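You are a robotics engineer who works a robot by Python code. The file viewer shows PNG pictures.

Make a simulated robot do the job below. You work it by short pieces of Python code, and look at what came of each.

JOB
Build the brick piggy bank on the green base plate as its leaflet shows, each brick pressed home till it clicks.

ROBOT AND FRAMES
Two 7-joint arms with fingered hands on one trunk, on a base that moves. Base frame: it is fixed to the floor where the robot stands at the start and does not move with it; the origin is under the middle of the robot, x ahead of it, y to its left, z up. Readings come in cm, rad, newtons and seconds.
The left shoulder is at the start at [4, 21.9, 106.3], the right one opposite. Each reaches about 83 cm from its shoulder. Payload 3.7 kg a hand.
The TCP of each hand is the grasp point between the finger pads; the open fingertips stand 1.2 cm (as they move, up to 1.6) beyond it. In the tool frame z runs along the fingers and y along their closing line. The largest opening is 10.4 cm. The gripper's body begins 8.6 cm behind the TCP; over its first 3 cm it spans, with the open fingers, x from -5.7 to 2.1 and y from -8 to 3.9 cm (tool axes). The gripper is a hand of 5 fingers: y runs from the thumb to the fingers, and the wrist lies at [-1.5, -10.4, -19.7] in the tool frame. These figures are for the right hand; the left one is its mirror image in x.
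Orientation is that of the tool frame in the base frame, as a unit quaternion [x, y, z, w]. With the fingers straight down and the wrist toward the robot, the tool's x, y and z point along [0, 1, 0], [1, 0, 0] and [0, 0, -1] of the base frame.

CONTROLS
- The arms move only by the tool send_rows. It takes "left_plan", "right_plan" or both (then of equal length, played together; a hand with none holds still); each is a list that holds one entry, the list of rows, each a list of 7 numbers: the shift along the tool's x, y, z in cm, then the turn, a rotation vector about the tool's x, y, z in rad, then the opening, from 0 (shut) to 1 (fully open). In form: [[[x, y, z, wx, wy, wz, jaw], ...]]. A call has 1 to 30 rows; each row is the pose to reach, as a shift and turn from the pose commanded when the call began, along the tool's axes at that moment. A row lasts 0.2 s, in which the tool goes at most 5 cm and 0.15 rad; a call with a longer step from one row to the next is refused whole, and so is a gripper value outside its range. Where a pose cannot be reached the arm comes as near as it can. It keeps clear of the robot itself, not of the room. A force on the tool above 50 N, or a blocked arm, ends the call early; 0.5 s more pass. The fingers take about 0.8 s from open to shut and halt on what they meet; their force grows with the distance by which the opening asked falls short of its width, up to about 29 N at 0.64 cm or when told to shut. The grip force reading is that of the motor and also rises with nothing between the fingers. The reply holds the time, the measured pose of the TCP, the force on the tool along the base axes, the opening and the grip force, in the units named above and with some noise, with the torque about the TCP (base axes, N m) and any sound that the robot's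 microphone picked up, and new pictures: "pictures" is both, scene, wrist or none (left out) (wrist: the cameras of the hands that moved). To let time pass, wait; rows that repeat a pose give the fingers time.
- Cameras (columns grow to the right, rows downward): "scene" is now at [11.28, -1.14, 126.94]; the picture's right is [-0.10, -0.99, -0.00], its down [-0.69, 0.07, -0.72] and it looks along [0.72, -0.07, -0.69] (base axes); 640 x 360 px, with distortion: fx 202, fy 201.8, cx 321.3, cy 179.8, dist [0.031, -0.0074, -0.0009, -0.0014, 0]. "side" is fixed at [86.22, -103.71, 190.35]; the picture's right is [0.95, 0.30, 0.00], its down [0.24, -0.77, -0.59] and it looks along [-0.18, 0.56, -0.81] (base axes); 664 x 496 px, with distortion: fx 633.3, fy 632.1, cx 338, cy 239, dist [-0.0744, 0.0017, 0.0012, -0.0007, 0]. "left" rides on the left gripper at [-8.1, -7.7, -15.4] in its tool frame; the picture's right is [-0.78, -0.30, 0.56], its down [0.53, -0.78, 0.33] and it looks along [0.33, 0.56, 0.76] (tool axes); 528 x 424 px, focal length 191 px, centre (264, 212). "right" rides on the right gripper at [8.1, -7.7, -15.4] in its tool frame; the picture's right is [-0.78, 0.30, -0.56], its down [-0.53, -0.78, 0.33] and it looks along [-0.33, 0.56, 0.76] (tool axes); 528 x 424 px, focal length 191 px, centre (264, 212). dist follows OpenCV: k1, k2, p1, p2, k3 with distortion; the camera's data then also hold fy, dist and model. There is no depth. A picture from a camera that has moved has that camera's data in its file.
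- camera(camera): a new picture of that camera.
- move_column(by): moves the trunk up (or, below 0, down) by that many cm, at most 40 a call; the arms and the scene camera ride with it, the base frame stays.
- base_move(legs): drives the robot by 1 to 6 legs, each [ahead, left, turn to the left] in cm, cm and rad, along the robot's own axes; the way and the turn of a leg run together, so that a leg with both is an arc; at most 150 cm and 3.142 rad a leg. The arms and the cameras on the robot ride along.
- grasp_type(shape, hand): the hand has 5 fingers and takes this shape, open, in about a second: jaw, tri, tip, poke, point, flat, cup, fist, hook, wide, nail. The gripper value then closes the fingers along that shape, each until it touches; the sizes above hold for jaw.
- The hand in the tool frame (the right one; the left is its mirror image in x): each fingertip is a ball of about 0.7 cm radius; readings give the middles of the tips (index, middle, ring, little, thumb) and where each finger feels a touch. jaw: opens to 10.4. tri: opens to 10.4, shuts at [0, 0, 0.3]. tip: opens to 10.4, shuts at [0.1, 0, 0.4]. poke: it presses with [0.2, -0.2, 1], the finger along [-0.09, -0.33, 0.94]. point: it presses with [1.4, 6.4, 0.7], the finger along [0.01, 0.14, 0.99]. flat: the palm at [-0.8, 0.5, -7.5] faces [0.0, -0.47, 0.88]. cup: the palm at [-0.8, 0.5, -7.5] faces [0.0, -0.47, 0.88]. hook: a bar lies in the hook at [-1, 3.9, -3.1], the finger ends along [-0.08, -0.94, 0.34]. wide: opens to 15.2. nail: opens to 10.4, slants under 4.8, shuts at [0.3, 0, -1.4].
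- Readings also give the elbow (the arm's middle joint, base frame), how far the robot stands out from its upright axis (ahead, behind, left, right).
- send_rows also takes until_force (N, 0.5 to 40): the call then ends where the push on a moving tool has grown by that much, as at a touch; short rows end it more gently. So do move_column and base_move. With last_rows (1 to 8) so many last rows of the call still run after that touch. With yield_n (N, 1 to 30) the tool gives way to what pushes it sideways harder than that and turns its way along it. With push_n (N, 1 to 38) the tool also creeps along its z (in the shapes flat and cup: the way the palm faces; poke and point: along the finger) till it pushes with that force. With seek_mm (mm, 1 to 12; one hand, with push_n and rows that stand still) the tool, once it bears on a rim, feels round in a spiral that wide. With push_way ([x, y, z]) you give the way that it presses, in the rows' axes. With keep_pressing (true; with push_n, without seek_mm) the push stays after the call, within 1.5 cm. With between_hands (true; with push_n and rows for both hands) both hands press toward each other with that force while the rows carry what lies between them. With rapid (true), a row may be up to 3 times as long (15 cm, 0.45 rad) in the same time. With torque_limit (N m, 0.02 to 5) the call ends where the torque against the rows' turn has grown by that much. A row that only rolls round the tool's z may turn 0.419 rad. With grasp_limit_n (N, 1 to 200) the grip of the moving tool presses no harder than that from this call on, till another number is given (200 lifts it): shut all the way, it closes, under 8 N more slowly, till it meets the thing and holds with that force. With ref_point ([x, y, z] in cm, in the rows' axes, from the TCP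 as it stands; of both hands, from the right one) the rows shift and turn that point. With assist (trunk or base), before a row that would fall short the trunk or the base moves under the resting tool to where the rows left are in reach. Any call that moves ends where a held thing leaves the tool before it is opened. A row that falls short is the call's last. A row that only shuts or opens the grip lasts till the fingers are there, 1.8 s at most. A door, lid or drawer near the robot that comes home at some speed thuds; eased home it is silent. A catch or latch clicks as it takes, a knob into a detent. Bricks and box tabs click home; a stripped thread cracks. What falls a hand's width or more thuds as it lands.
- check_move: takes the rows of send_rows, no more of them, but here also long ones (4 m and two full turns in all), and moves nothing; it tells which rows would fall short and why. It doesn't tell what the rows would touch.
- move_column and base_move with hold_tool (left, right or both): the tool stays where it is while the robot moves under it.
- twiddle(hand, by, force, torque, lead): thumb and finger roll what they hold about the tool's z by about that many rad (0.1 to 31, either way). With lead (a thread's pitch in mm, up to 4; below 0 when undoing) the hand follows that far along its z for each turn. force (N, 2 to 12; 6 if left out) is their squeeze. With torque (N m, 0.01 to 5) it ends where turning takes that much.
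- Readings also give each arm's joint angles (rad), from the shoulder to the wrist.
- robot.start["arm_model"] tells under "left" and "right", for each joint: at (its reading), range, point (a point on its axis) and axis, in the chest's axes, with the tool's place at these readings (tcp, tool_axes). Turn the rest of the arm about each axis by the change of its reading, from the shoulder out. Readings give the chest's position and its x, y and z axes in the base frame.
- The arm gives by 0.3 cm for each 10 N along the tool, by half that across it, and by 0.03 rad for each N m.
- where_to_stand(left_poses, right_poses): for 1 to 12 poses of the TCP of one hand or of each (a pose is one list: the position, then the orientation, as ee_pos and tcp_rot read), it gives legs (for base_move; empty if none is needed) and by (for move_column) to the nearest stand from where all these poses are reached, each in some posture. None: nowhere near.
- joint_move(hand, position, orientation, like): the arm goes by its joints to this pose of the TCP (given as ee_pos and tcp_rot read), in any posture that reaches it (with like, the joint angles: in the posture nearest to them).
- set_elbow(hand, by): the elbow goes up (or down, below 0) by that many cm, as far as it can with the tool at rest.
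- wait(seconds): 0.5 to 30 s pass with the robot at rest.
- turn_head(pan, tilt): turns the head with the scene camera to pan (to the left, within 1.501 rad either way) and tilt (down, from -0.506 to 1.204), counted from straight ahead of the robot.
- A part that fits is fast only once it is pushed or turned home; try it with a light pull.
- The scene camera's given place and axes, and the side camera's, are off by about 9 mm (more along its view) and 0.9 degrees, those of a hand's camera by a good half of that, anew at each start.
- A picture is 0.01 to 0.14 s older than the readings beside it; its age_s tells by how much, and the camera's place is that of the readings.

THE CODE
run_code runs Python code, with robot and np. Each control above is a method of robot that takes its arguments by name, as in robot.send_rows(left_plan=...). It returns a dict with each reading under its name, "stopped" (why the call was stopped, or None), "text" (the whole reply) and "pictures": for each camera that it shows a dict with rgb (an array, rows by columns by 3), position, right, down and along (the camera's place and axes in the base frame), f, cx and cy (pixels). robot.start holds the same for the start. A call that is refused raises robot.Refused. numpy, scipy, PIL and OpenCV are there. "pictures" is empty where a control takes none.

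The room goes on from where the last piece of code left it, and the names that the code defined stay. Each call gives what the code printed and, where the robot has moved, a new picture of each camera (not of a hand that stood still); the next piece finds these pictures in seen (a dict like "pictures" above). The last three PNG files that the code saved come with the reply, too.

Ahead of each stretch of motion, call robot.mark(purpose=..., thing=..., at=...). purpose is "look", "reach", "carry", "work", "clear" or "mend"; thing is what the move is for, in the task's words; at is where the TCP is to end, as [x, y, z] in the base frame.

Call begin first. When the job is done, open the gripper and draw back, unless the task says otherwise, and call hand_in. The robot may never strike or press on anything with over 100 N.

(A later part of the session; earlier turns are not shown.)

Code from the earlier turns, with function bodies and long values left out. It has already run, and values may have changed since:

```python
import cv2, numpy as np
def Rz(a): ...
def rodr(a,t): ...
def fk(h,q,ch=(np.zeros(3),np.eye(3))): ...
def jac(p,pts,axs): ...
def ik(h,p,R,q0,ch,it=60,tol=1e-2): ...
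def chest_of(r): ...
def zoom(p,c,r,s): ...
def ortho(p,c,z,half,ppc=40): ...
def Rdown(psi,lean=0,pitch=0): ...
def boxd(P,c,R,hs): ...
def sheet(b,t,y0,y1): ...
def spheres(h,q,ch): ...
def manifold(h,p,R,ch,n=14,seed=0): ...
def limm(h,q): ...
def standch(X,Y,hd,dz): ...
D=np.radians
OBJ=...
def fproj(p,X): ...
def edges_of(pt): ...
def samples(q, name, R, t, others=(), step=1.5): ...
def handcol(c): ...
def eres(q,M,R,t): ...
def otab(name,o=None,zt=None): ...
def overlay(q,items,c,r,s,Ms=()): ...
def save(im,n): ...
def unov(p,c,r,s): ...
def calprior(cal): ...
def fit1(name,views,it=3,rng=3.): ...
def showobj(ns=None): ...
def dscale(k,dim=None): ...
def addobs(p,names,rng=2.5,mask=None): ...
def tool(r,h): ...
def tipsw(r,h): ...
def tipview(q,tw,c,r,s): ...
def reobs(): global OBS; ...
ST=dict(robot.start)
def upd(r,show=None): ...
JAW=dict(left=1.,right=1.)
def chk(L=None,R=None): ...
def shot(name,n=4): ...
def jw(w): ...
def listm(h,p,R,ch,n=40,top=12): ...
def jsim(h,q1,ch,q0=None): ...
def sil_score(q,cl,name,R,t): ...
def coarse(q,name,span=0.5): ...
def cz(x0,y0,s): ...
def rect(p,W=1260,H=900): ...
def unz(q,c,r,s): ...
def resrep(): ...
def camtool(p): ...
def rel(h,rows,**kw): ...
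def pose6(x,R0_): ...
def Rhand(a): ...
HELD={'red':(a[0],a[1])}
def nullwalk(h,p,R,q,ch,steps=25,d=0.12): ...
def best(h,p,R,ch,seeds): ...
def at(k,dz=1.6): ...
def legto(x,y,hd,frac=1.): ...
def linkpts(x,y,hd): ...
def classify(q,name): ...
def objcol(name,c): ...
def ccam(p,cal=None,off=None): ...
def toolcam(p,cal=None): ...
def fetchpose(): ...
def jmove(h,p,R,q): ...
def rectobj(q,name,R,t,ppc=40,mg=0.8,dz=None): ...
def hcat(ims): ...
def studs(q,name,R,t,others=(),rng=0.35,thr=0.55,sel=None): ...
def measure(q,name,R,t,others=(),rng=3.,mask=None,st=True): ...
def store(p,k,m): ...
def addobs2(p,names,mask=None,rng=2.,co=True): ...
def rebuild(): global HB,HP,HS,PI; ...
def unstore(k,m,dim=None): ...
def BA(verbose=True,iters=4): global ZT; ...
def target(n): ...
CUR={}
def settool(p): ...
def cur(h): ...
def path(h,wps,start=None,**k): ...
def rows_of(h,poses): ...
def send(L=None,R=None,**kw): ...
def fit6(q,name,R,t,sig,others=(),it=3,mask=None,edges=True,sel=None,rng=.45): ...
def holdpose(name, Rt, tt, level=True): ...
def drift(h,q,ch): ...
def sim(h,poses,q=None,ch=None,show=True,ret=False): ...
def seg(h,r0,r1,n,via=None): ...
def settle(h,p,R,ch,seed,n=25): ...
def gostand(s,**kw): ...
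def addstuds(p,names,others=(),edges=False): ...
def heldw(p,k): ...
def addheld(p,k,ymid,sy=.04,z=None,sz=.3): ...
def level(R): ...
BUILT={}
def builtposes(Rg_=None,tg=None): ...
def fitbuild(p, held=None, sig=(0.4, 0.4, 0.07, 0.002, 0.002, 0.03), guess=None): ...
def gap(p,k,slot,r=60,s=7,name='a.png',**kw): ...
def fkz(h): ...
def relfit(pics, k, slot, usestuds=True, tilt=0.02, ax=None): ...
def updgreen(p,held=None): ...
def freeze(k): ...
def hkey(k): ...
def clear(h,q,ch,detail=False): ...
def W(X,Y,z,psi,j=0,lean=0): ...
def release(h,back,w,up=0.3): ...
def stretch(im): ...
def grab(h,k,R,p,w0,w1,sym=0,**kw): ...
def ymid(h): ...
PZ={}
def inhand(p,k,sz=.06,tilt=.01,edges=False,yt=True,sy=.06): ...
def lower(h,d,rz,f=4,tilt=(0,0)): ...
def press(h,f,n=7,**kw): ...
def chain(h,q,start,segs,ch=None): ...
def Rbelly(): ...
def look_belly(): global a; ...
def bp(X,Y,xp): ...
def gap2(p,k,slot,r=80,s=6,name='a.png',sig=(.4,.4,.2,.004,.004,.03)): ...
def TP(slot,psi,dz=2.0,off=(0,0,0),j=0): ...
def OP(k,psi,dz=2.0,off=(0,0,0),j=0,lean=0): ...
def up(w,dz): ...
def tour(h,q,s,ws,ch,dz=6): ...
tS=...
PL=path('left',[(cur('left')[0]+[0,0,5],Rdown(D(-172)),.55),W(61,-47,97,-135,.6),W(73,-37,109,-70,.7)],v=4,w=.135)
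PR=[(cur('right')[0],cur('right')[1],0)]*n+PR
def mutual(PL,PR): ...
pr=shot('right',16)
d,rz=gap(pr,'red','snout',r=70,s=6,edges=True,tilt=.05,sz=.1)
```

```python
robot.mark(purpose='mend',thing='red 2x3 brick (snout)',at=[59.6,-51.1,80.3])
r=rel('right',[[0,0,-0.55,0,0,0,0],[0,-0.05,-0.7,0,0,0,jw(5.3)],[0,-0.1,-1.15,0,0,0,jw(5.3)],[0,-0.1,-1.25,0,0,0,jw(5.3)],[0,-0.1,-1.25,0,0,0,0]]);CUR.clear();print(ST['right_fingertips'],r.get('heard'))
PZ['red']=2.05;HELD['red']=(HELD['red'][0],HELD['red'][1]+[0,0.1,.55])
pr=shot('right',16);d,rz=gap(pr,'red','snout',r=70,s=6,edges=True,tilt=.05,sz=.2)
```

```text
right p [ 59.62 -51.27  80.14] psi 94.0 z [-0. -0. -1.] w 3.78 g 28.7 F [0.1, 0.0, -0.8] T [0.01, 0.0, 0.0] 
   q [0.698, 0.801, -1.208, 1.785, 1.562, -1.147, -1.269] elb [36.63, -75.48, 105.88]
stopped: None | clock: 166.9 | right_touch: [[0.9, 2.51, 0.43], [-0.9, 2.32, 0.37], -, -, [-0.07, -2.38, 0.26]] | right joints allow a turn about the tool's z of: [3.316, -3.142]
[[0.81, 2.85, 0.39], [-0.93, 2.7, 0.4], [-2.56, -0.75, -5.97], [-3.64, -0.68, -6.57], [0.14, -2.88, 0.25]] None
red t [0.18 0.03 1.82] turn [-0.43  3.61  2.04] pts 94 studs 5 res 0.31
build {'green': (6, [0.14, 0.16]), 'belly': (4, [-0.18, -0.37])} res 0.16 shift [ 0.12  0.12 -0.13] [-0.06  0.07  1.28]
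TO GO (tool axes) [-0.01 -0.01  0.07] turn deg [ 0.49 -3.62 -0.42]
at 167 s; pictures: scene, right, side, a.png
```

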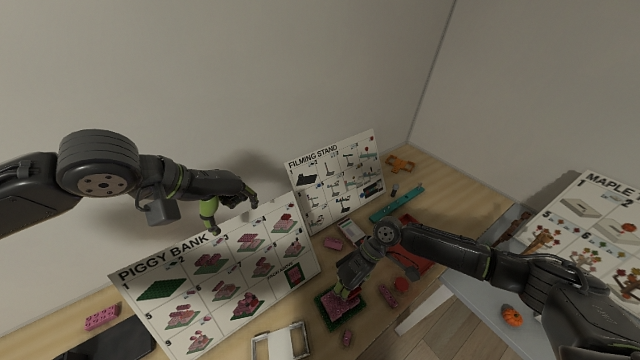

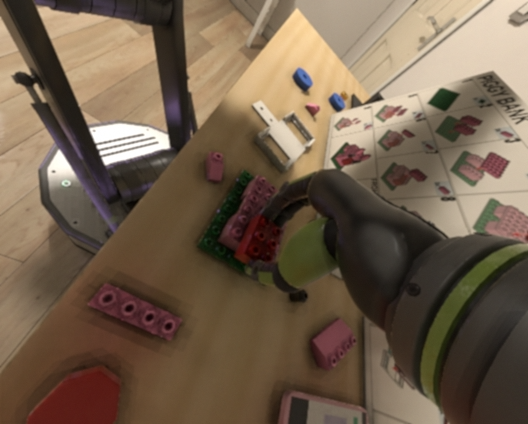

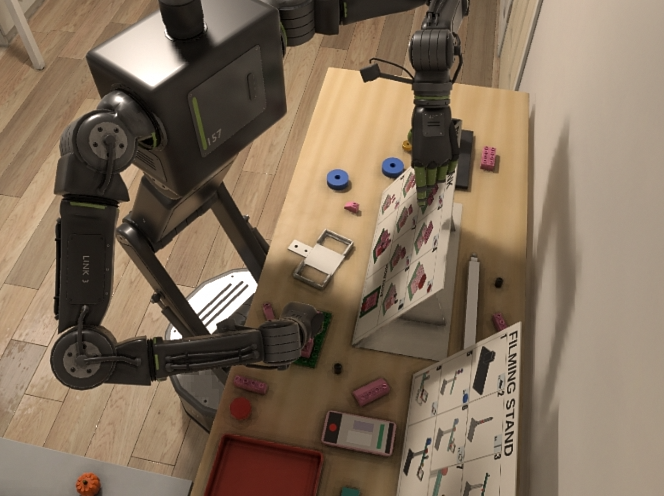

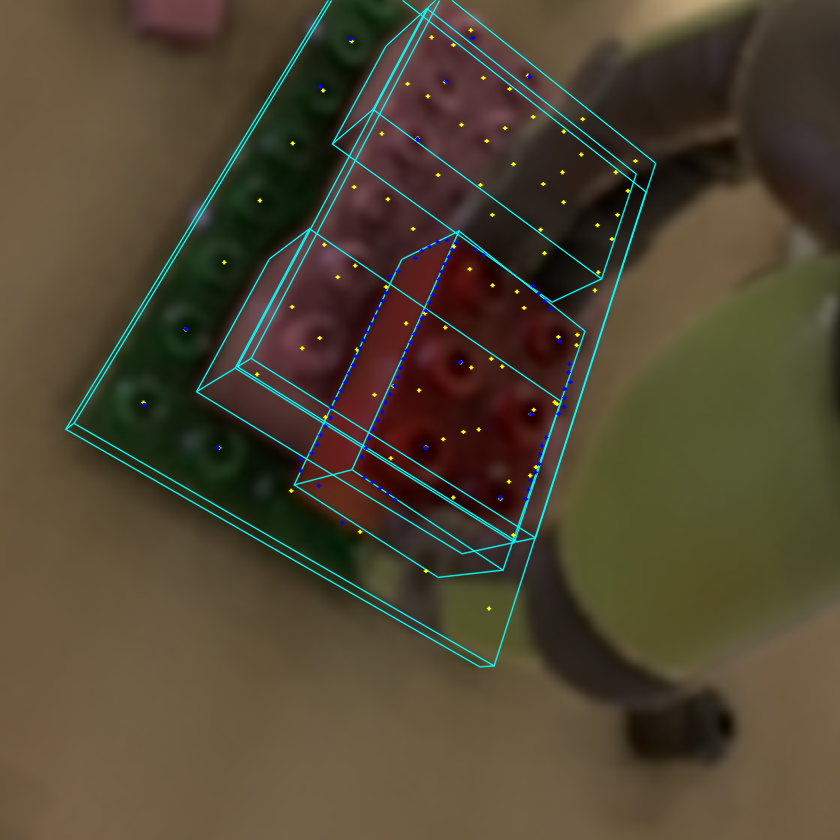

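```python
robot.mark(purpose='work',thing='red 2x3 brick (snout)',at=[59.6,-51.2,80.0])
z0=fkz('right');r=rel('right',[[0,0,0,0,-0.02*min(1,i/3),0,0] for i in range(1,8)],push_n=26);print(fkz('right')-z0,'HEARD',r.get('heard'));CUR.clear();print(ST['right_fingertips'])
pr=shot('right',16);d,rz=gap(pr,'red','snout',r=70,s=6,edges=True,tilt=.05,sz=.2)
```

```text
right p [ 59.62 -51.3   79.85] psi 94.0 z [ 0.02 -0.   -1.  ] w 3.71 g 29.3 F [-3.5, -3.8, 24.9] T [-0.09, 0.0, 0.03] 
   q [0.686, 0.803, -1.206, 1.787, 1.546, -1.127, -1.281] elb [36.2, -75.53, 105.79]
stopped: None | clock: 168.5 | left_mean force: [0.02, -0.16, 0.06] | right_mean force: [-4.3, -3.13, 25.37] | right_touch: [[0.91, 2.27, 0.36], [-0.88, 2.3, 0.25], -, -, [0.13, -2.41, 0.27]] | right joints allow a turn about the tool's z of: [3.316, -3.142] | heard: click
[ 0.13  0.01 -0.39] HEARD click
[[0.85, 2.67, 0.37], [-0.92, 2.69, 0.31], [-2.53, -0.49, -6.7], [-3.65, -0.45, -7.14], [0.14, -2.88, 0.25]]
red t [ 0.2  -0.07  1.62] turn [-0.24  2.71 -0.23] pts 94 studs 6 res 0.35
build {'green': (5, [-0.36, -0.18]), 'belly': (7, [0.19, 0.09])} res 0.15 shift [0.08 0.18 0.  ] [-0.02 -0.01  1.67]
TO GO (tool axes) [0.01 0.   0.03] turn deg [ 0.01 -1.56  0.06]
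at 169 s; pictures: scene, side, a.png
```

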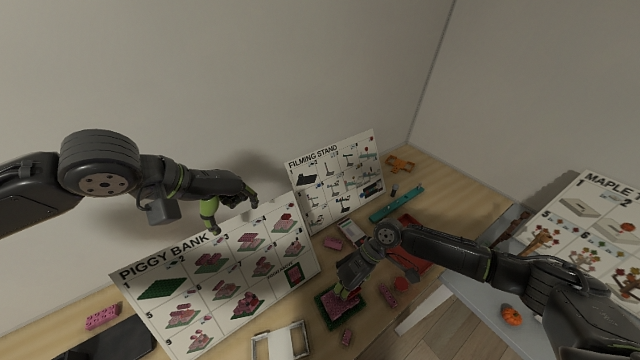

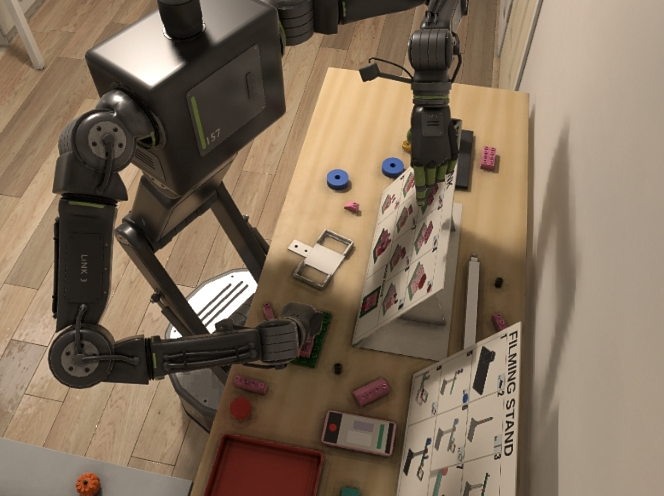

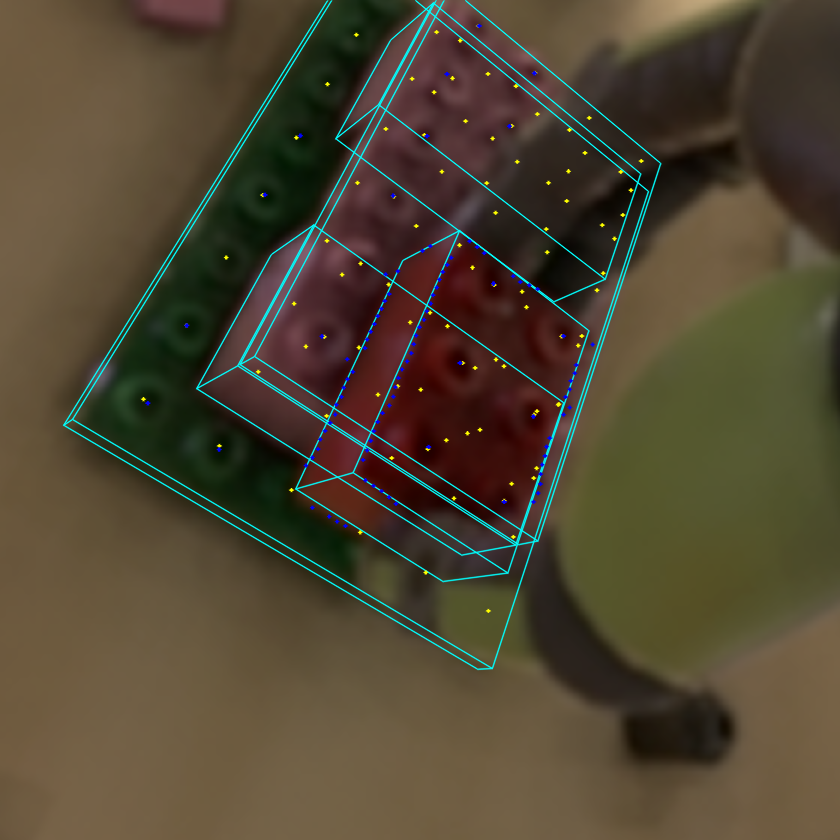

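```python
robot.mark(purpose='clear',thing='red 2x3 brick (snout)',at=[59.6,-51.3,82.5])
r=rel('right',[[0.03,0.04,-0.6,0,0.01,0,0],[0.05,0.05,-0.95,0,0.02,0,0],[0.05,0.05,-1.2,0,0.02,0,jw(5.8)],[0.05,0.05,-2.6,0,0.02,0,jw(6.2)]]);CUR.clear();BUILT['red']='snout'
pr=shot('right',16);updgreen(pr);settool(pr)
w=OP('a14',np.degrees(OBJ['a14'][2]),1.9,j=.8)
robot.mark(purpose='reach',thing='pink 1x4 brick',at=[float(v) for v in w[0]])
P_=path('right',[(cur('right')[0]+[-0.5,-1,3],Rdown(D(80)),.65),up(w,3.2)],v=3.5,w=.14);sim('right',P_)
r=send(R=P_)
r=upd(robot.grasp_type(shape='tip',hand='right'),['right']);JAW['right']=1;print(ST['right_fingertips'])
def seepart(pic,k,sig=(.4,.4,.07,.003,.003,.08),edges=True,r=60,s=6,name='a.png',it=1):
    t,R=camtool(pic);Rk,tk=otab(k);a=(R.T@Rk,R.T@(tk-t))
    for i in range(it): a=fit6(toolcam(pic),k,a[0],a[1],sig,edges=edges)
    w=R@a[1]+t;x=(R@a[0])[:,0];OBJ[k]=[w[0],w[1],np.arctan2(x[1],x[0])];print(k,'at',w,'yaw',round(np.degrees(OBJ[k][2]),1))
    save(overlay(toolcam(pic),[(k,a[0],a[1])],a[1]-[0,0,1],r,s,[a[2]]),name);return a
pr=shot('right',16);a=seepart(pr,'a14')
```

```text
right p [ 59.59 -51.32  81.22] psi 93.9 z [ 0. -0. -1.] w 6.2 g 0.0 F [0.4, 0.4, -0.3] T [0.0, 0.01, 0.01] 
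   q [0.707, 0.815, -1.196, 1.819, 1.564, -1.162, -1.246] elb [36.54, -75.77, 106.34]
stopped: None | clock: 170.5 | right joints allow a turn about the tool's z of: [3.316, -3.142]
build {'green': (5, [-0.32, 0.32]), 'belly': (8, [-0.03, -0.05]), 'red': (6, [-0.44, 0.35])} res 0.26 shift [ 0.04  0.05 -0.07] [-0.04  0.02  1.29]
green now [ 59.27 -47.36  75.08] -87.74578204036709
right 14 rows; q [-0.04  1.2  -0.81  2.25  0.19 -0.76  0.9 ] elb [ 20.29 -77.11 110.74] lim 0.26  {}
right p [ 53.73 -61.04  80.23] psi 0.3 z [ 0.  0. -1.] w 8.31 g 0.1 F [0.4, 0.1, -0.7] T [0.02, -0.02, -0.05] 
   q [-0.052, 1.201, -0.787, 2.258, 0.192, -0.768, 0.894] elb [19.9, -77.2, 110.52]
stopped: None | clock: 173.8 | right joints allow a turn about the tool's z of: [2.094, -0.524]
right p [ 53.7  -61.03  80.22] psi 0.4 z [ 0. -0. -1.] w 9.16 g 0.0 F [-0.2, -0.1, -0.1] T [0.0, 0.02, 0.0] 
   q [-0.052, 1.203, -0.787, 2.258, 0.194, -0.768, 0.89] elb [19.9, -77.2, 110.52]
stopped: None | clock: 174.7
[[0.11, 5.77, 0.18], [-0.9, -0.44, -4.22], [-2.51, -0.78, -5.54], [-3.59, -0.8, -6.18], [-0.01, -5.89, 0.2]]
a14 t [-0.02  0.01  5.15] turn [ 0.02 -0.01  0.05] pts 70 studs 4 res 0.28
a14 at [ 53.81 -60.97  75.05] yaw 0.3
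at 178 s; pictures: scene, right, side, a.png
```

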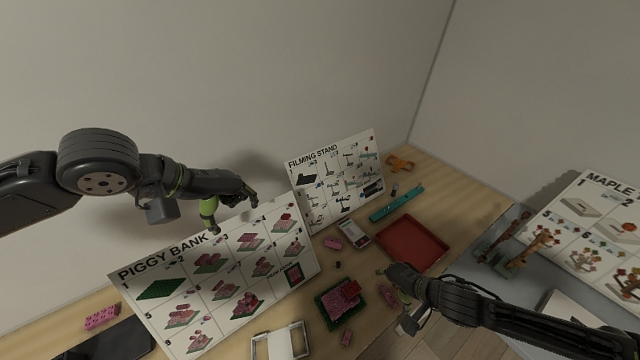

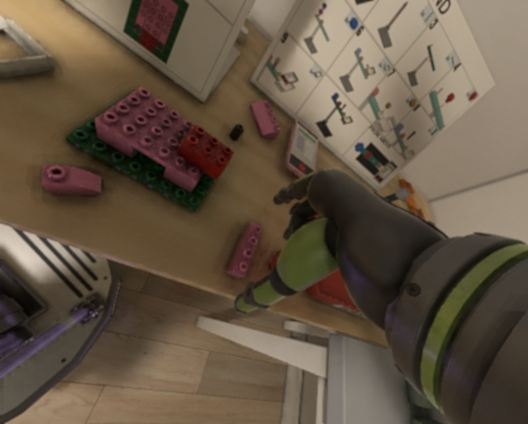

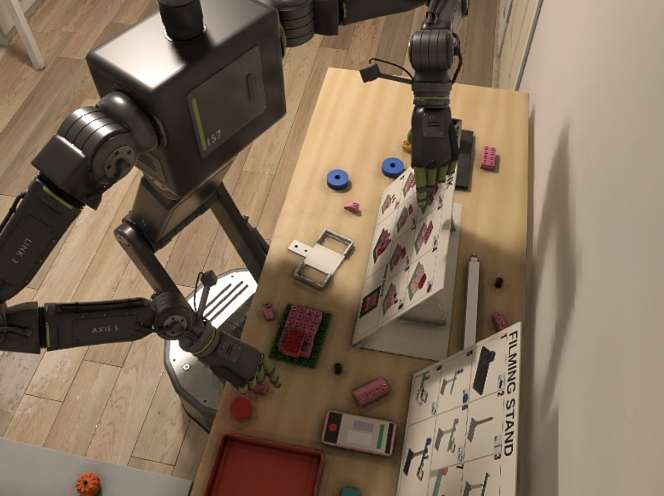

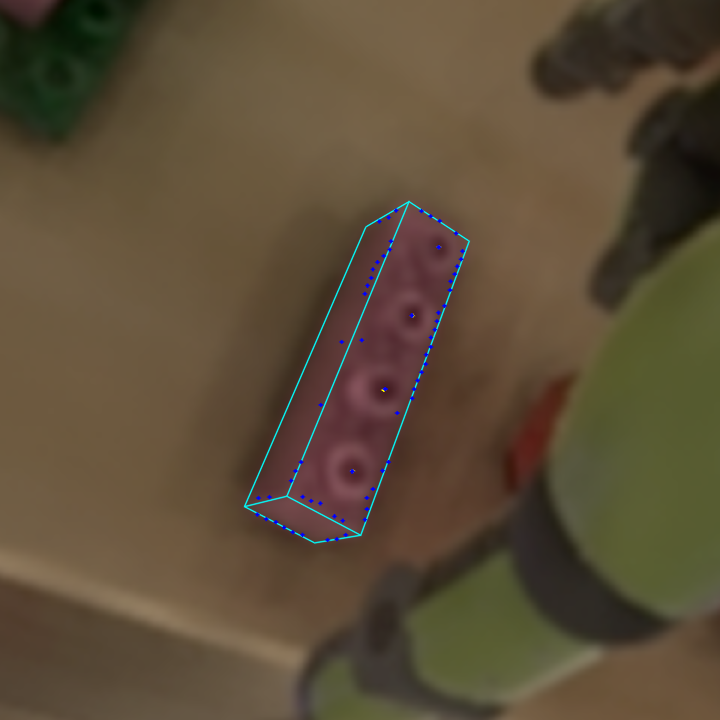

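```python
def pick(h,a,k,zin,w0,w1,xy=(0,0),rz=0,**kw):
    # a: part pose in the tool frame; go so that it lies at (xy,zin), then shut
    d=a[1]-Rz(rz)@np.array([xy[0],xy[1],zin]);n=max(3,int(np.ceil(d[2]/1.3))+1);f=np.linspace(0,1,n+1)[1:];f=1-(1-f)**1.4
    rows=[[d[0]*min(1,2*x),d[1]*min(1,2*x),d[2]*x,0,0,rz*min(1,2*x),jw(w0)] for x in f];rows+=[rows[-1][:6]+[jw(w1)],rows[-1][:6]+[0]]
    r=rel(h,rows,**kw);CUR.pop(h,None);print(ST[h+'_fingertips']);HELD[k]=(Rz(-rz)@a[0],np.array([xy[0],xy[1],zin]));PZ[k]=zin;return r
r=pick('right',a,'a14',1.9,7.5,6.8,xy=(0,-0.05))
pr=shot('right',16);a=inhand(pr,'a14',edges=True,sz=.1,tilt=.02);print(a[0],camtool(pr)[0])
save(hcat([overlay(toolcam(pr),[('a14',a[0],a[1])],(0,0,1),60,6,[a[2]]),tipview(toolcam(pr),pr['tips'][[0,4]],(0,0,1),60,6)]),'a.png')
```

```text
right p [ 53.93 -61.04  76.94] psi 0.4 z [ 0. -0. -1.] w 5.19 g 28.9 F [-0.4, 0.3, 0.0] T [0.04, 0.01, 0.0] 
   q [-0.068, 1.129, -0.808, 2.155, 0.141, -0.714, 0.871] elb [19.76, -76.01, 108.28]
stopped: None | clock: 182.6 | left_mean force: [-0.4, 0.03, -0.15] | right_mean force: [0.11, 0.14, 0.11] | right_touch: [[-0.13, 3.07, 0.43], -, -, -, [-0.01, -3.13, 0.32]] | right joints allow a turn about the tool's z of: [2.269, -0.524]
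[[-0.35, 3.53, 0.38], [-0.91, -0.42, -5.34], [-2.54, -0.74, -6.07], [-3.65, -0.74, -6.73], [0.05, -3.67, 0.24]]
a14 t [-0.15 -0.02  1.93] turn [0.4  0.65 2.81] pts 40 studs 4 res 0.27
[[-0.05  1.   -0.01]
 [ 1.    0.05  0.01]
 [ 0.01 -0.01 -1.  ]] [ 53.82 -60.88  76.92]
at 183 s; pictures: scene, right, side, a.png
```

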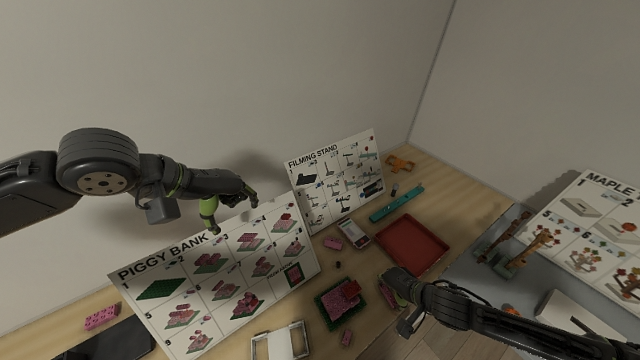

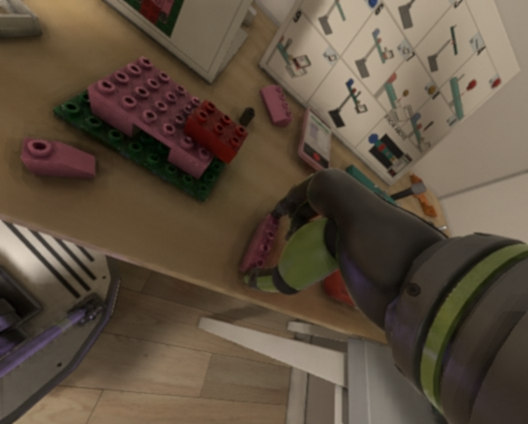

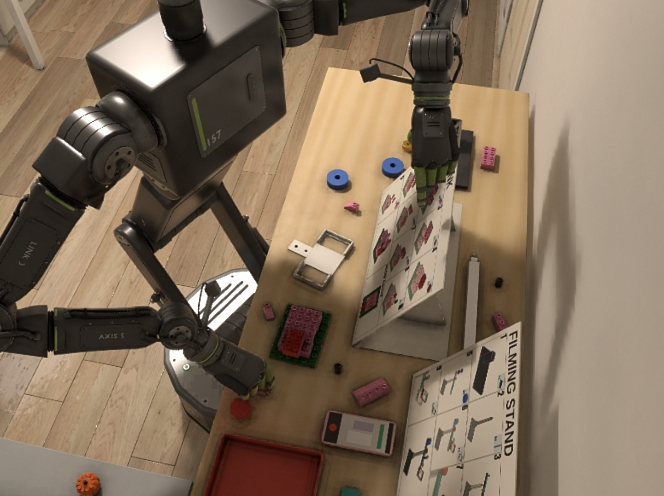

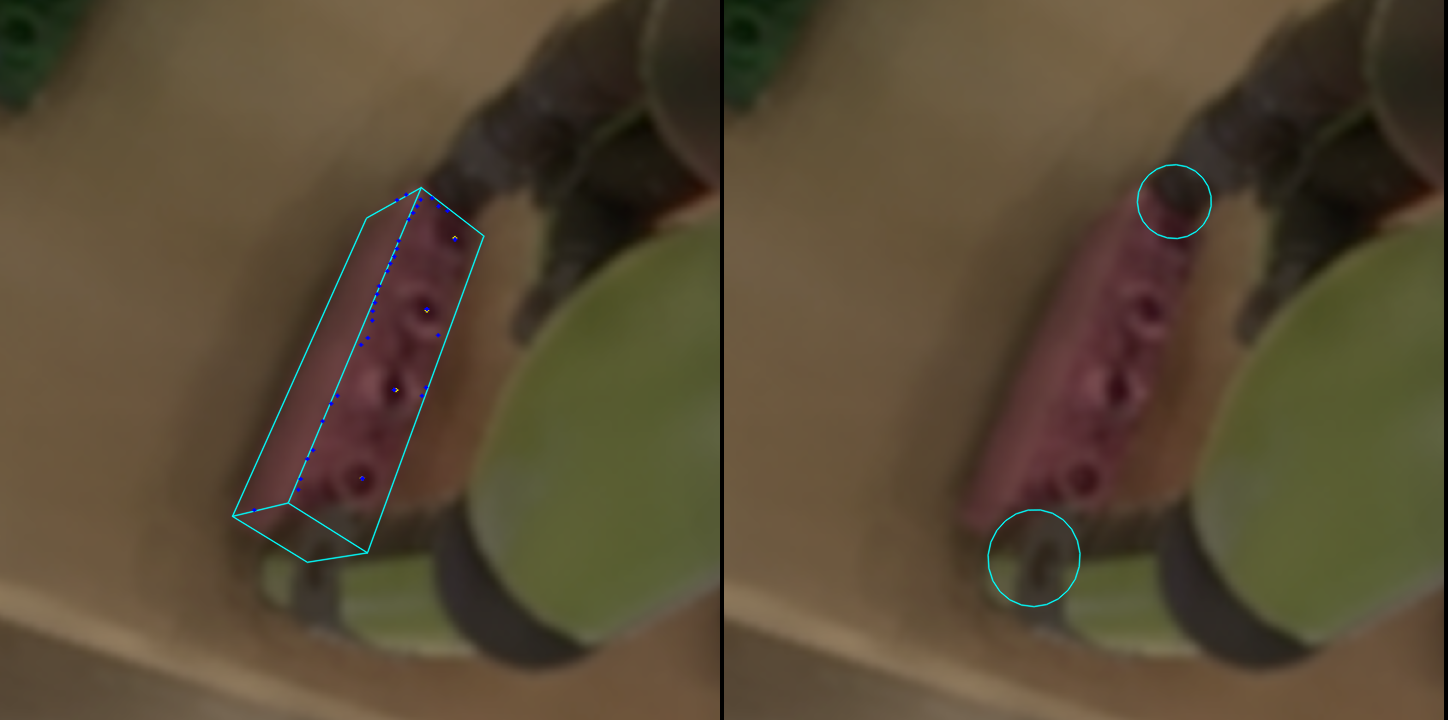

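```python
ims=[]
for i in range(2):
    pr=shot('right',16);a=inhand(pr,'a14',edges=True,sz=.1,tilt=.05);print(a[0])
    ims.append(overlay(toolcam(pr),[('a14',a[0],a[1])],(0,0,1),60,6,[a[2]]))
save(hcat(ims+[tipview(toolcam(pr),pr['tips'][[0,4]],(0,0,1),60,6)]),'a.png')
print(r['text'])
```

```text
a14 t [-0.09 -0.03  1.93] turn [0.61 2.17 0.08] pts 44 studs 4 res 0.31
[[-0.05  1.   -0.04]
 [ 1.    0.05  0.01]
 [ 0.01 -0.04 -1.  ]]
a14 t [-0.09 -0.03  1.93] turn [0.54 2.3  0.01] pts 41 studs 4 res 0.28
[[-0.05  1.   -0.04]
 [ 1.    0.05  0.01]
 [ 0.01 -0.04 -1.  ]]
clock: 182.6
left_ee_pos: [76.32, -29.53, 108.77]
left_tcp_rot: [0.985, 0.173, -0.004, 0.0]
left_ft_force: [0.0, 0.0, -0.4]
left_mean force: [-0.4, 0.03, -0.15]
left_ft_torque: [-0.01, 0.01, -0.01]
left_width: 7.39
left_grip_force: 0.1
left_shape: nail
left_fingertips: [[-0.02, 4.43, 0.4], [0.95, -0.41, -4.72], [2.5, -0.74, -5.49], [3.65, -0.78, -6.2], [-0.02, -4.4, 0.3]]
left_joint angles: [1.571, 1.054, -1.372, 2.215, 1.489, -1.114, 0.347]
left_elbow: [71.27, 9.98, 123.89]
right_ee_pos: [53.93, -61.04, 76.94]
right_tcp_rot: [0.705, 0.71, 0.0, 0.001]
right_ft_force: [-0.4, 0.3, 0.0]
right_mean force: [0.11, 0.14, 0.11]
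right_ft_torque: [0.04, 0.01, 0.0]
right_width: 5.19
right_grip_force: 28.9
right_shape: tip
right_fingertips: [[-0.35, 3.53, 0.38], [-0.91, -0.42, -5.34], [-2.54, -0.74, -6.07], [-3.65, -0.74, -6.73], [0.05, -3.67, 0.24]]
right_touch: [[-0.13, 3.07, 0.43], -, -, -, [-0.01, -3.13, 0.32]]
right_joint angles: [-0.068, 1.129, -0.808, 2.155, 0.141, -0.714, 0.871]
right_elbow: [19.76, -76.01, 108.28]
right joints allow a turn about the tool's z of: [2.269, -0.524]
trunk travel left (down, up): [-47.2, -0.1]
robot x, y, heading: [33.77, -27.73, -0.37]
stands out: [46.5, 28.9, 55.1, 57.6]
chest position: [34.01, -27.88, 123.36]
chest axes: [[0.9334, -0.3588, -0.0012], [0.3588, 0.9334, 0.0003], [0.001, -0.0007, 1.0]]
head pan, tilt: [-0.103, 0.759]
at 183 s; pictures: none, as the robot has not moved
```

```python
import os;print(os.getcwd())
p1=shot('right',1)
save(hcat([overlay(toolcam(pr),[('a14',a[0],a[1])],(0,0,1),60,6,[a[2]]),overlay(toolcam(pr),[],(0,0,1),60,6),overlay(toolcam(p1),[],(0,0,1),60,6)]),'b.png')
```

```text
/workdir/runs/start0
at 183 s; pictures: none, as the robot has not moved
```

View /workdir/runs/start0/b.png

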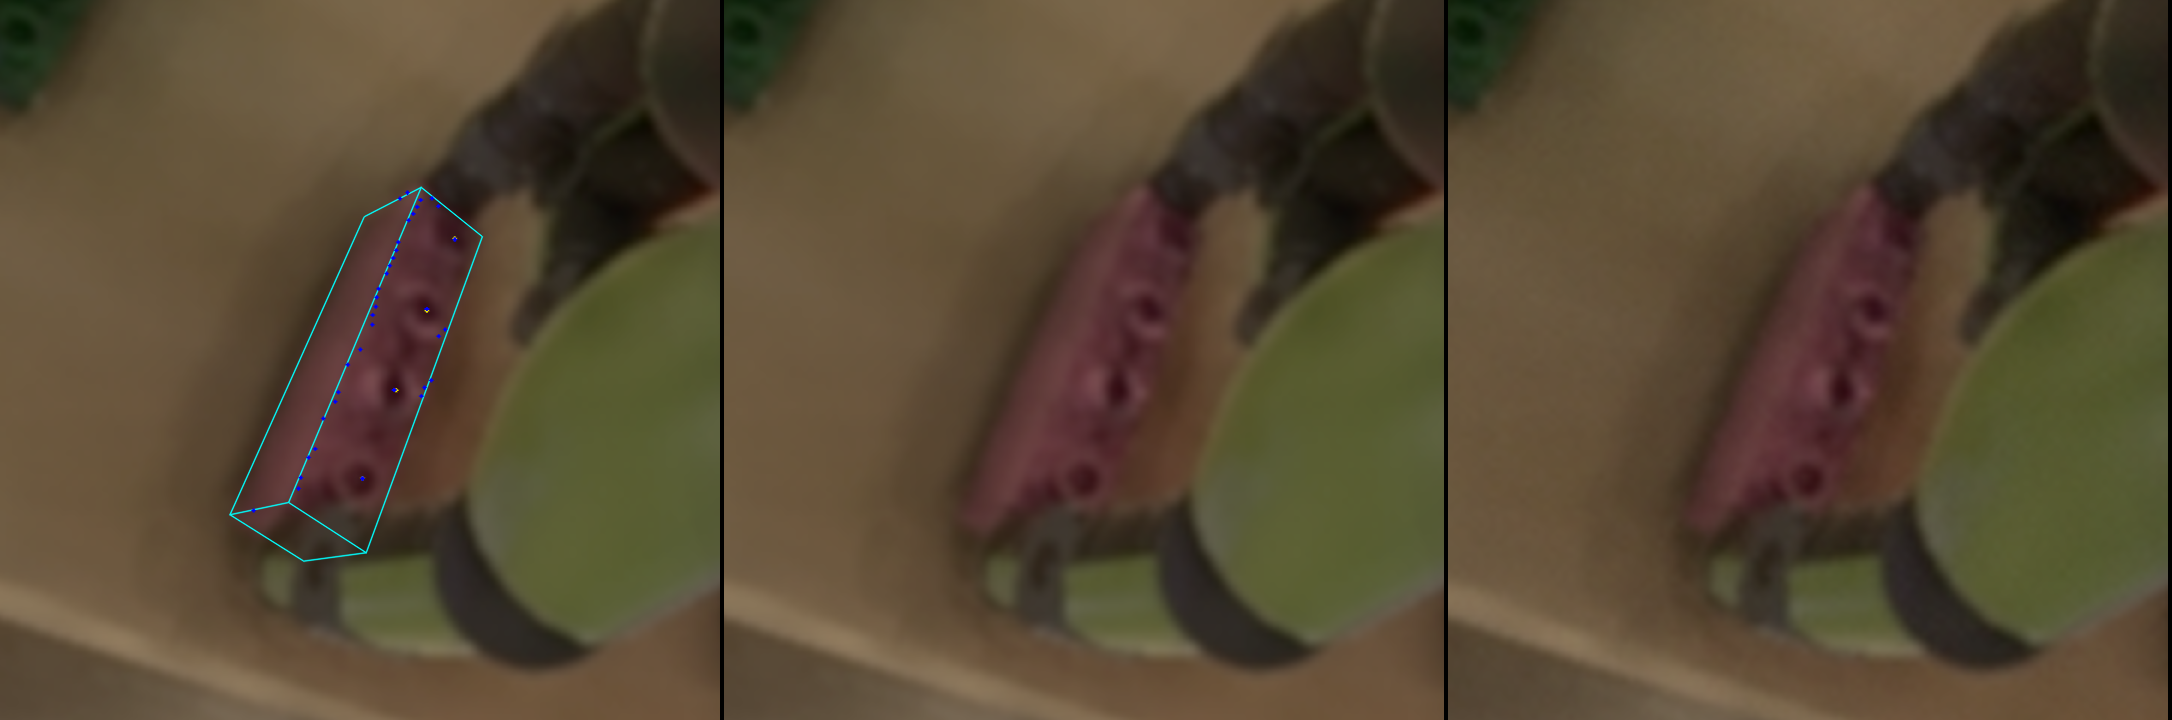

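```python
g0=list(OBJ['green'])
pl=shot('left',16);updgreen(pl);gl=list(OBJ['green']);OBJ['green']=g0;updgreen(pr);gr_=list(OBJ['green'])
OBJ['green']=[gr_[0],gr_[1],(gl[2]+gr_[2])/2]
a=inhand(pr,'a14',edges=True,sz=.1,tilt=.01)
def hold2(k,slot,psi):
    Rt,tt=target(slot);c=[holdpose(k,Rt@Rz(f),tt) for f in(0,np.pi)]
    return min(c,key=lambda x:abs((np.arctan2(x[1][1,1],x[1][0,1])-D(psi)+np.pi)%(2*np.pi)-np.pi))
tS,RS=hold2('a14','side1',94);out=otab('green')[0]@np.array([0,-1,0]);print(tS,np.degrees(np.arctan2(RS[1,1],RS[0,1])),out)
settool(pr);c0=cur('right')
P_=path('right',[(c0[0]+[0,0,3],Rdown(D(6)),0),(tS+out*1.5+[0,-2.5,6],Rdown(D(75)),0),(tS+out*.4+[0,0,3.4],RS,0),(tS+out*.35+[0,0,1.3],RS,0)],v=3,w=.135);sim('right',P_)
robot.mark(purpose='carry',thing='pink 1x4 brick',at=[float(v) for v in tS])
r=send(R=P_);print(ST['right_fingertips'])
pr=shot('right',16);d,rz=gap(pr,'a14','side1',r=70,s=6,edges=True)
```

```text
build {'green': (3, [0.21, -0.11]), 'belly': (13, [-0.09, -0.04]), 'red': (6, [0.02, 0.27])} res 0.18 shift [ 0.11  0.03 -0.05] [-0.01  0.02 -0.51]
green now [ 59.39 -47.35  75.06] -87.23947994421151
build {'green': (6, [0.1, 0.43]), 'belly': (14, [0.05, -0.08]), 'red': (6, [-0.16, 0.02])} res 0.15 shift [-0.   -0.03 -0.08] [ 0.06  0.   -0.24]
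green now [ 59.24 -47.36  75.09] -87.50350075249226
a14 t [-0.17 -0.01  1.94] turn [ 0.23  0.29 -0.16] pts 41 studs 4 res 0.3
[ 56.75 -49.08  80.15] 95.58609950743279 [-1.   -0.05  0.  ]
right 15 rows; q [ 0.69  0.85 -1.25  1.94  1.52 -1.12 -1.18] elb [ 35.34 -75.96 106.62] lim 0.28  {}
right p [ 56.31 -49.13  81.44] psi 95.4 z [-0.01  0.01 -1.  ] w 4.98 g 28.2 F [0.9, -0.2, 0.2] T [-0.02, 0.01, 0.02] 
   q [0.665, 0.85, -1.223, 1.936, 1.511, -1.127, -1.18] elb [35.1, -75.93, 106.29]
stopped: None | clock: 186.0 | right_touch: [[-0.13, 3.13, 0.47], -, -, -, [-0.14, -3.23, 0.3]] | right joints allow a turn about the tool's z of: [3.316, -3.316]
[[-0.02, 3.56, 0.41], [-0.99, -0.34, -5.85], [-2.56, -0.37, -6.53], [-3.73, -0.47, -7.15], [-0.19, -3.7, 0.29]]
a14 t [-0.18 -0.08  1.9 ] turn [-0.13  0.09 -4.19] pts 107 studs 4 res 0.38
build {'green': (5, [0.01, 0.18]), 'belly': (2, [0.06, 0.01]), 'red': (1, [-0.59, 0.06])} res 0.17 shift [-0.17  0.11 -0.07] [0.02 0.02 0.03]
TO GO (tool axes) [-0.46  0.15  1.17] turn deg [ 0.49 -0.32  3.96]
at 186 s; pictures: scene, right, side, a.png
```

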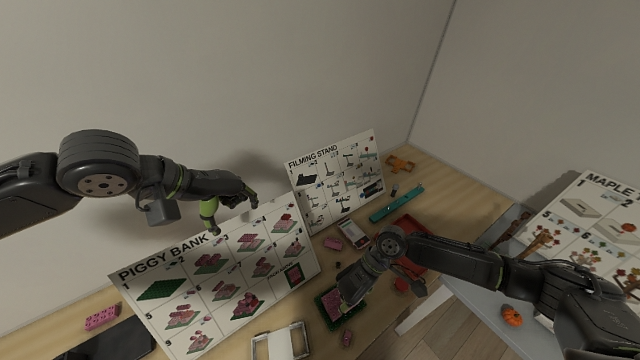

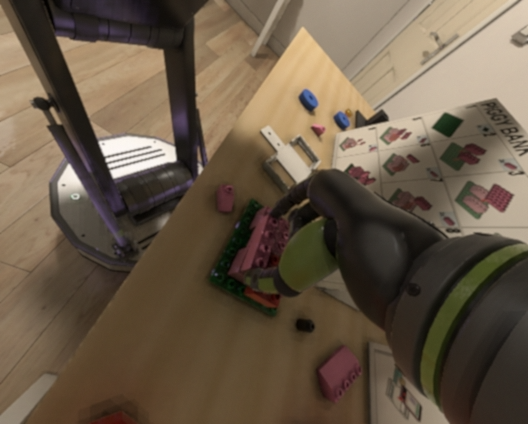

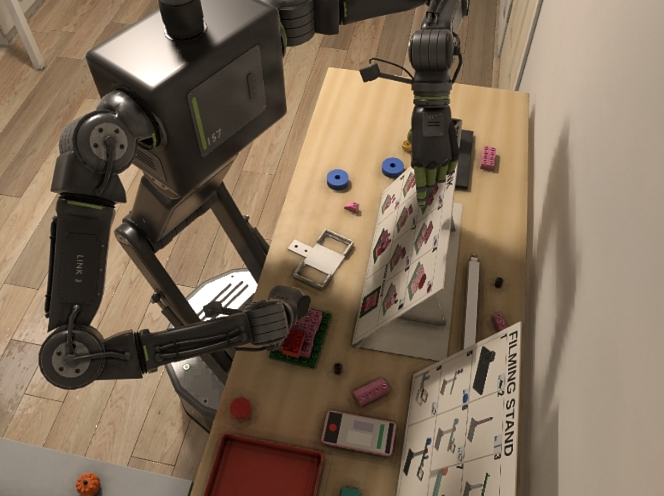

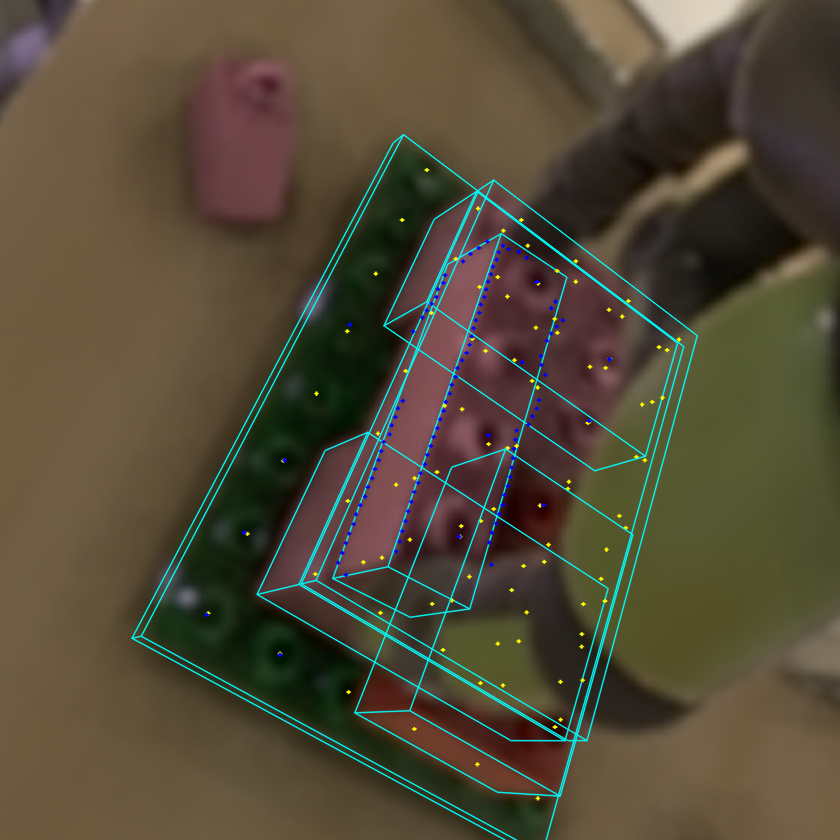

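```python
robot.mark(purpose='work',thing='pink 1x4 brick',at=[float(v) for v in tS])
r=lower('right',d+[0.03,0,0],rz,f=3);print(ST['right_fingertips'])
pr=shot('right',16);d,rz=gap(pr,'a14','side1',r=70,s=6,edges=True)
```

```text
right p [ 56.86 -48.89  80.45] psi 91.4 z [-0. -0. -1.] w 4.98 g 29.4 F [0.8, -0.2, -0.4] T [0.0, 0.03, 0.03] 
   q [0.642, 0.841, -1.222, 1.925, 1.471, -1.08, -1.127] elb [34.81, -75.57, 105.8]
stopped: stopped in row 6 (right hand): the force on the tool changed by as much as was asked; the commanded pose now lies on the row's line, as far along as the tool got | clock: 187.7 | right_touch: [[-0.08, 3.14, 0.43], -, -, -, [-0.15, -3.22, 0.28]] | right joints allow a turn about the tool's z of: [3.142, -3.491] | stopped in row 6 (right hand): the force on the tool changed by as much as was asked; the commanded pose now lies on the row's line, as far along as the tool got
moved [ 0.49  0.35 -0.89]
[[-0.02, 3.56, 0.41], [-0.99, -0.34, -5.85], [-2.56, -0.37, -6.53], [-3.73, -0.47, -7.15], [-0.19, -3.7, 0.29]]
a14 t [-0.16 -0.06  1.86] turn [-0.65 -0.15  0.25] pts 109 studs 3 res 0.39
build {'green': (5, [0.04, -0.02]), 'belly': (2, [-0.11, -0.15]), 'red': (1, [-0.65, -1.01])} res 0.24 shift [-0.1   0.18 -0.1 ] [-0.02  0.04  0.93]
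TO GO (tool axes) [0.01 0.03 0.36] turn deg [0.77 0.14 0.85]
at 188 s; pictures: scene, right, side, a.png
```

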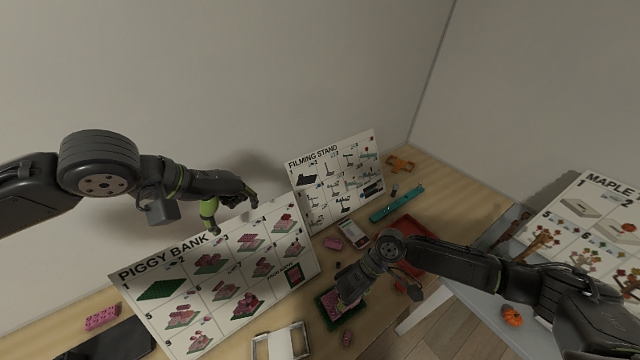

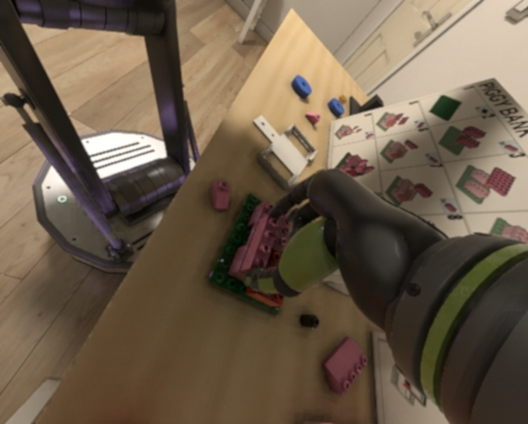

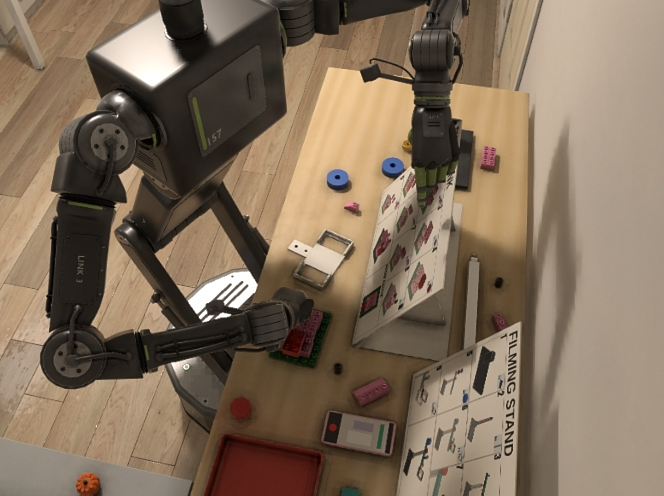

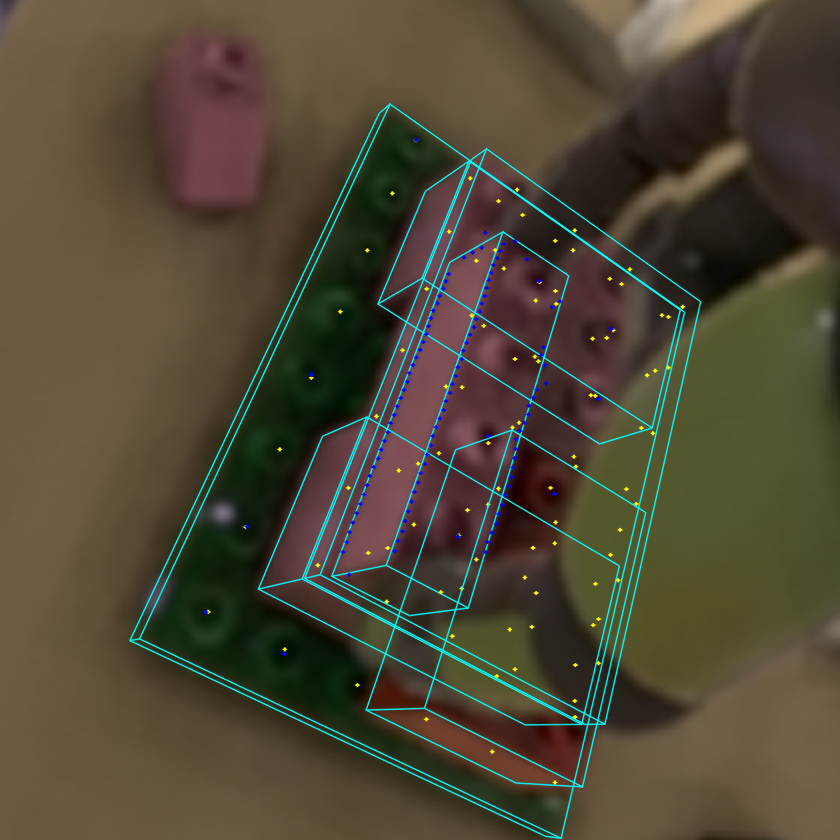

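```python
z0=fkz('right');r=rel('right',[[0,0.02,0,0,0,D(0.4),0]]*7,push_n=22);print(fkz('right')-z0,'HEARD',r.get('heard'));CUR.clear();print(ST['right_fingertips'])
pr=shot('right',16);d,rz=gap(pr,'a14','side1',r=70,s=6,edges=True,tilt=.05,sz=.2)
```

```text
right p [ 56.87 -48.81  79.88] psi 91.0 z [ 0.  0. -1.] w 4.95 g 28.9 F [-3.2, -0.7, 22.0] T [-0.1, 0.0, 0.03] 
   q [0.632, 0.833, -1.223, 1.908, 1.466, -1.066, -1.138] elb [34.94, -75.51, 105.32]
stopped: None | clock: 189.3 | left_mean force: [0.0, -0.18, 0.09] | right_mean force: [-2.19, -2.09, 16.94] | right_touch: [[-0.09, 2.98, 0.27], -, -, -, [-0.09, -3.28, 0.27]] | right joints allow a turn about the tool's z of: [3.316, -3.316] | heard: click
[ 0.18  0.1  -0.59] HEARD click
[[-0.17, 3.34, 0.31], [-0.99, -0.34, -5.85], [-2.56, -0.37, -6.53], [-3.73, -0.47, -7.15], [-0.1, -3.73, 0.31]]
a14 t [-0.18 -0.13  1.65] turn [-2.61 -1.18 -0.17] pts 96 studs 3 res 0.3
build {'green': (5, [-0.15, 0.1]), 'belly': (1, [-0.28, -0.13]), 'red': (1, [0.1, 0.07])} res 0.18 shift [-0.07 -0.04 -0.05] [-0.   -0.    1.27]
TO GO (tool axes) [ 0.12 -0.11 -0.03] turn deg [2.77 1.49 0.87]
at 189 s; pictures: scene, right, side, a.png
```

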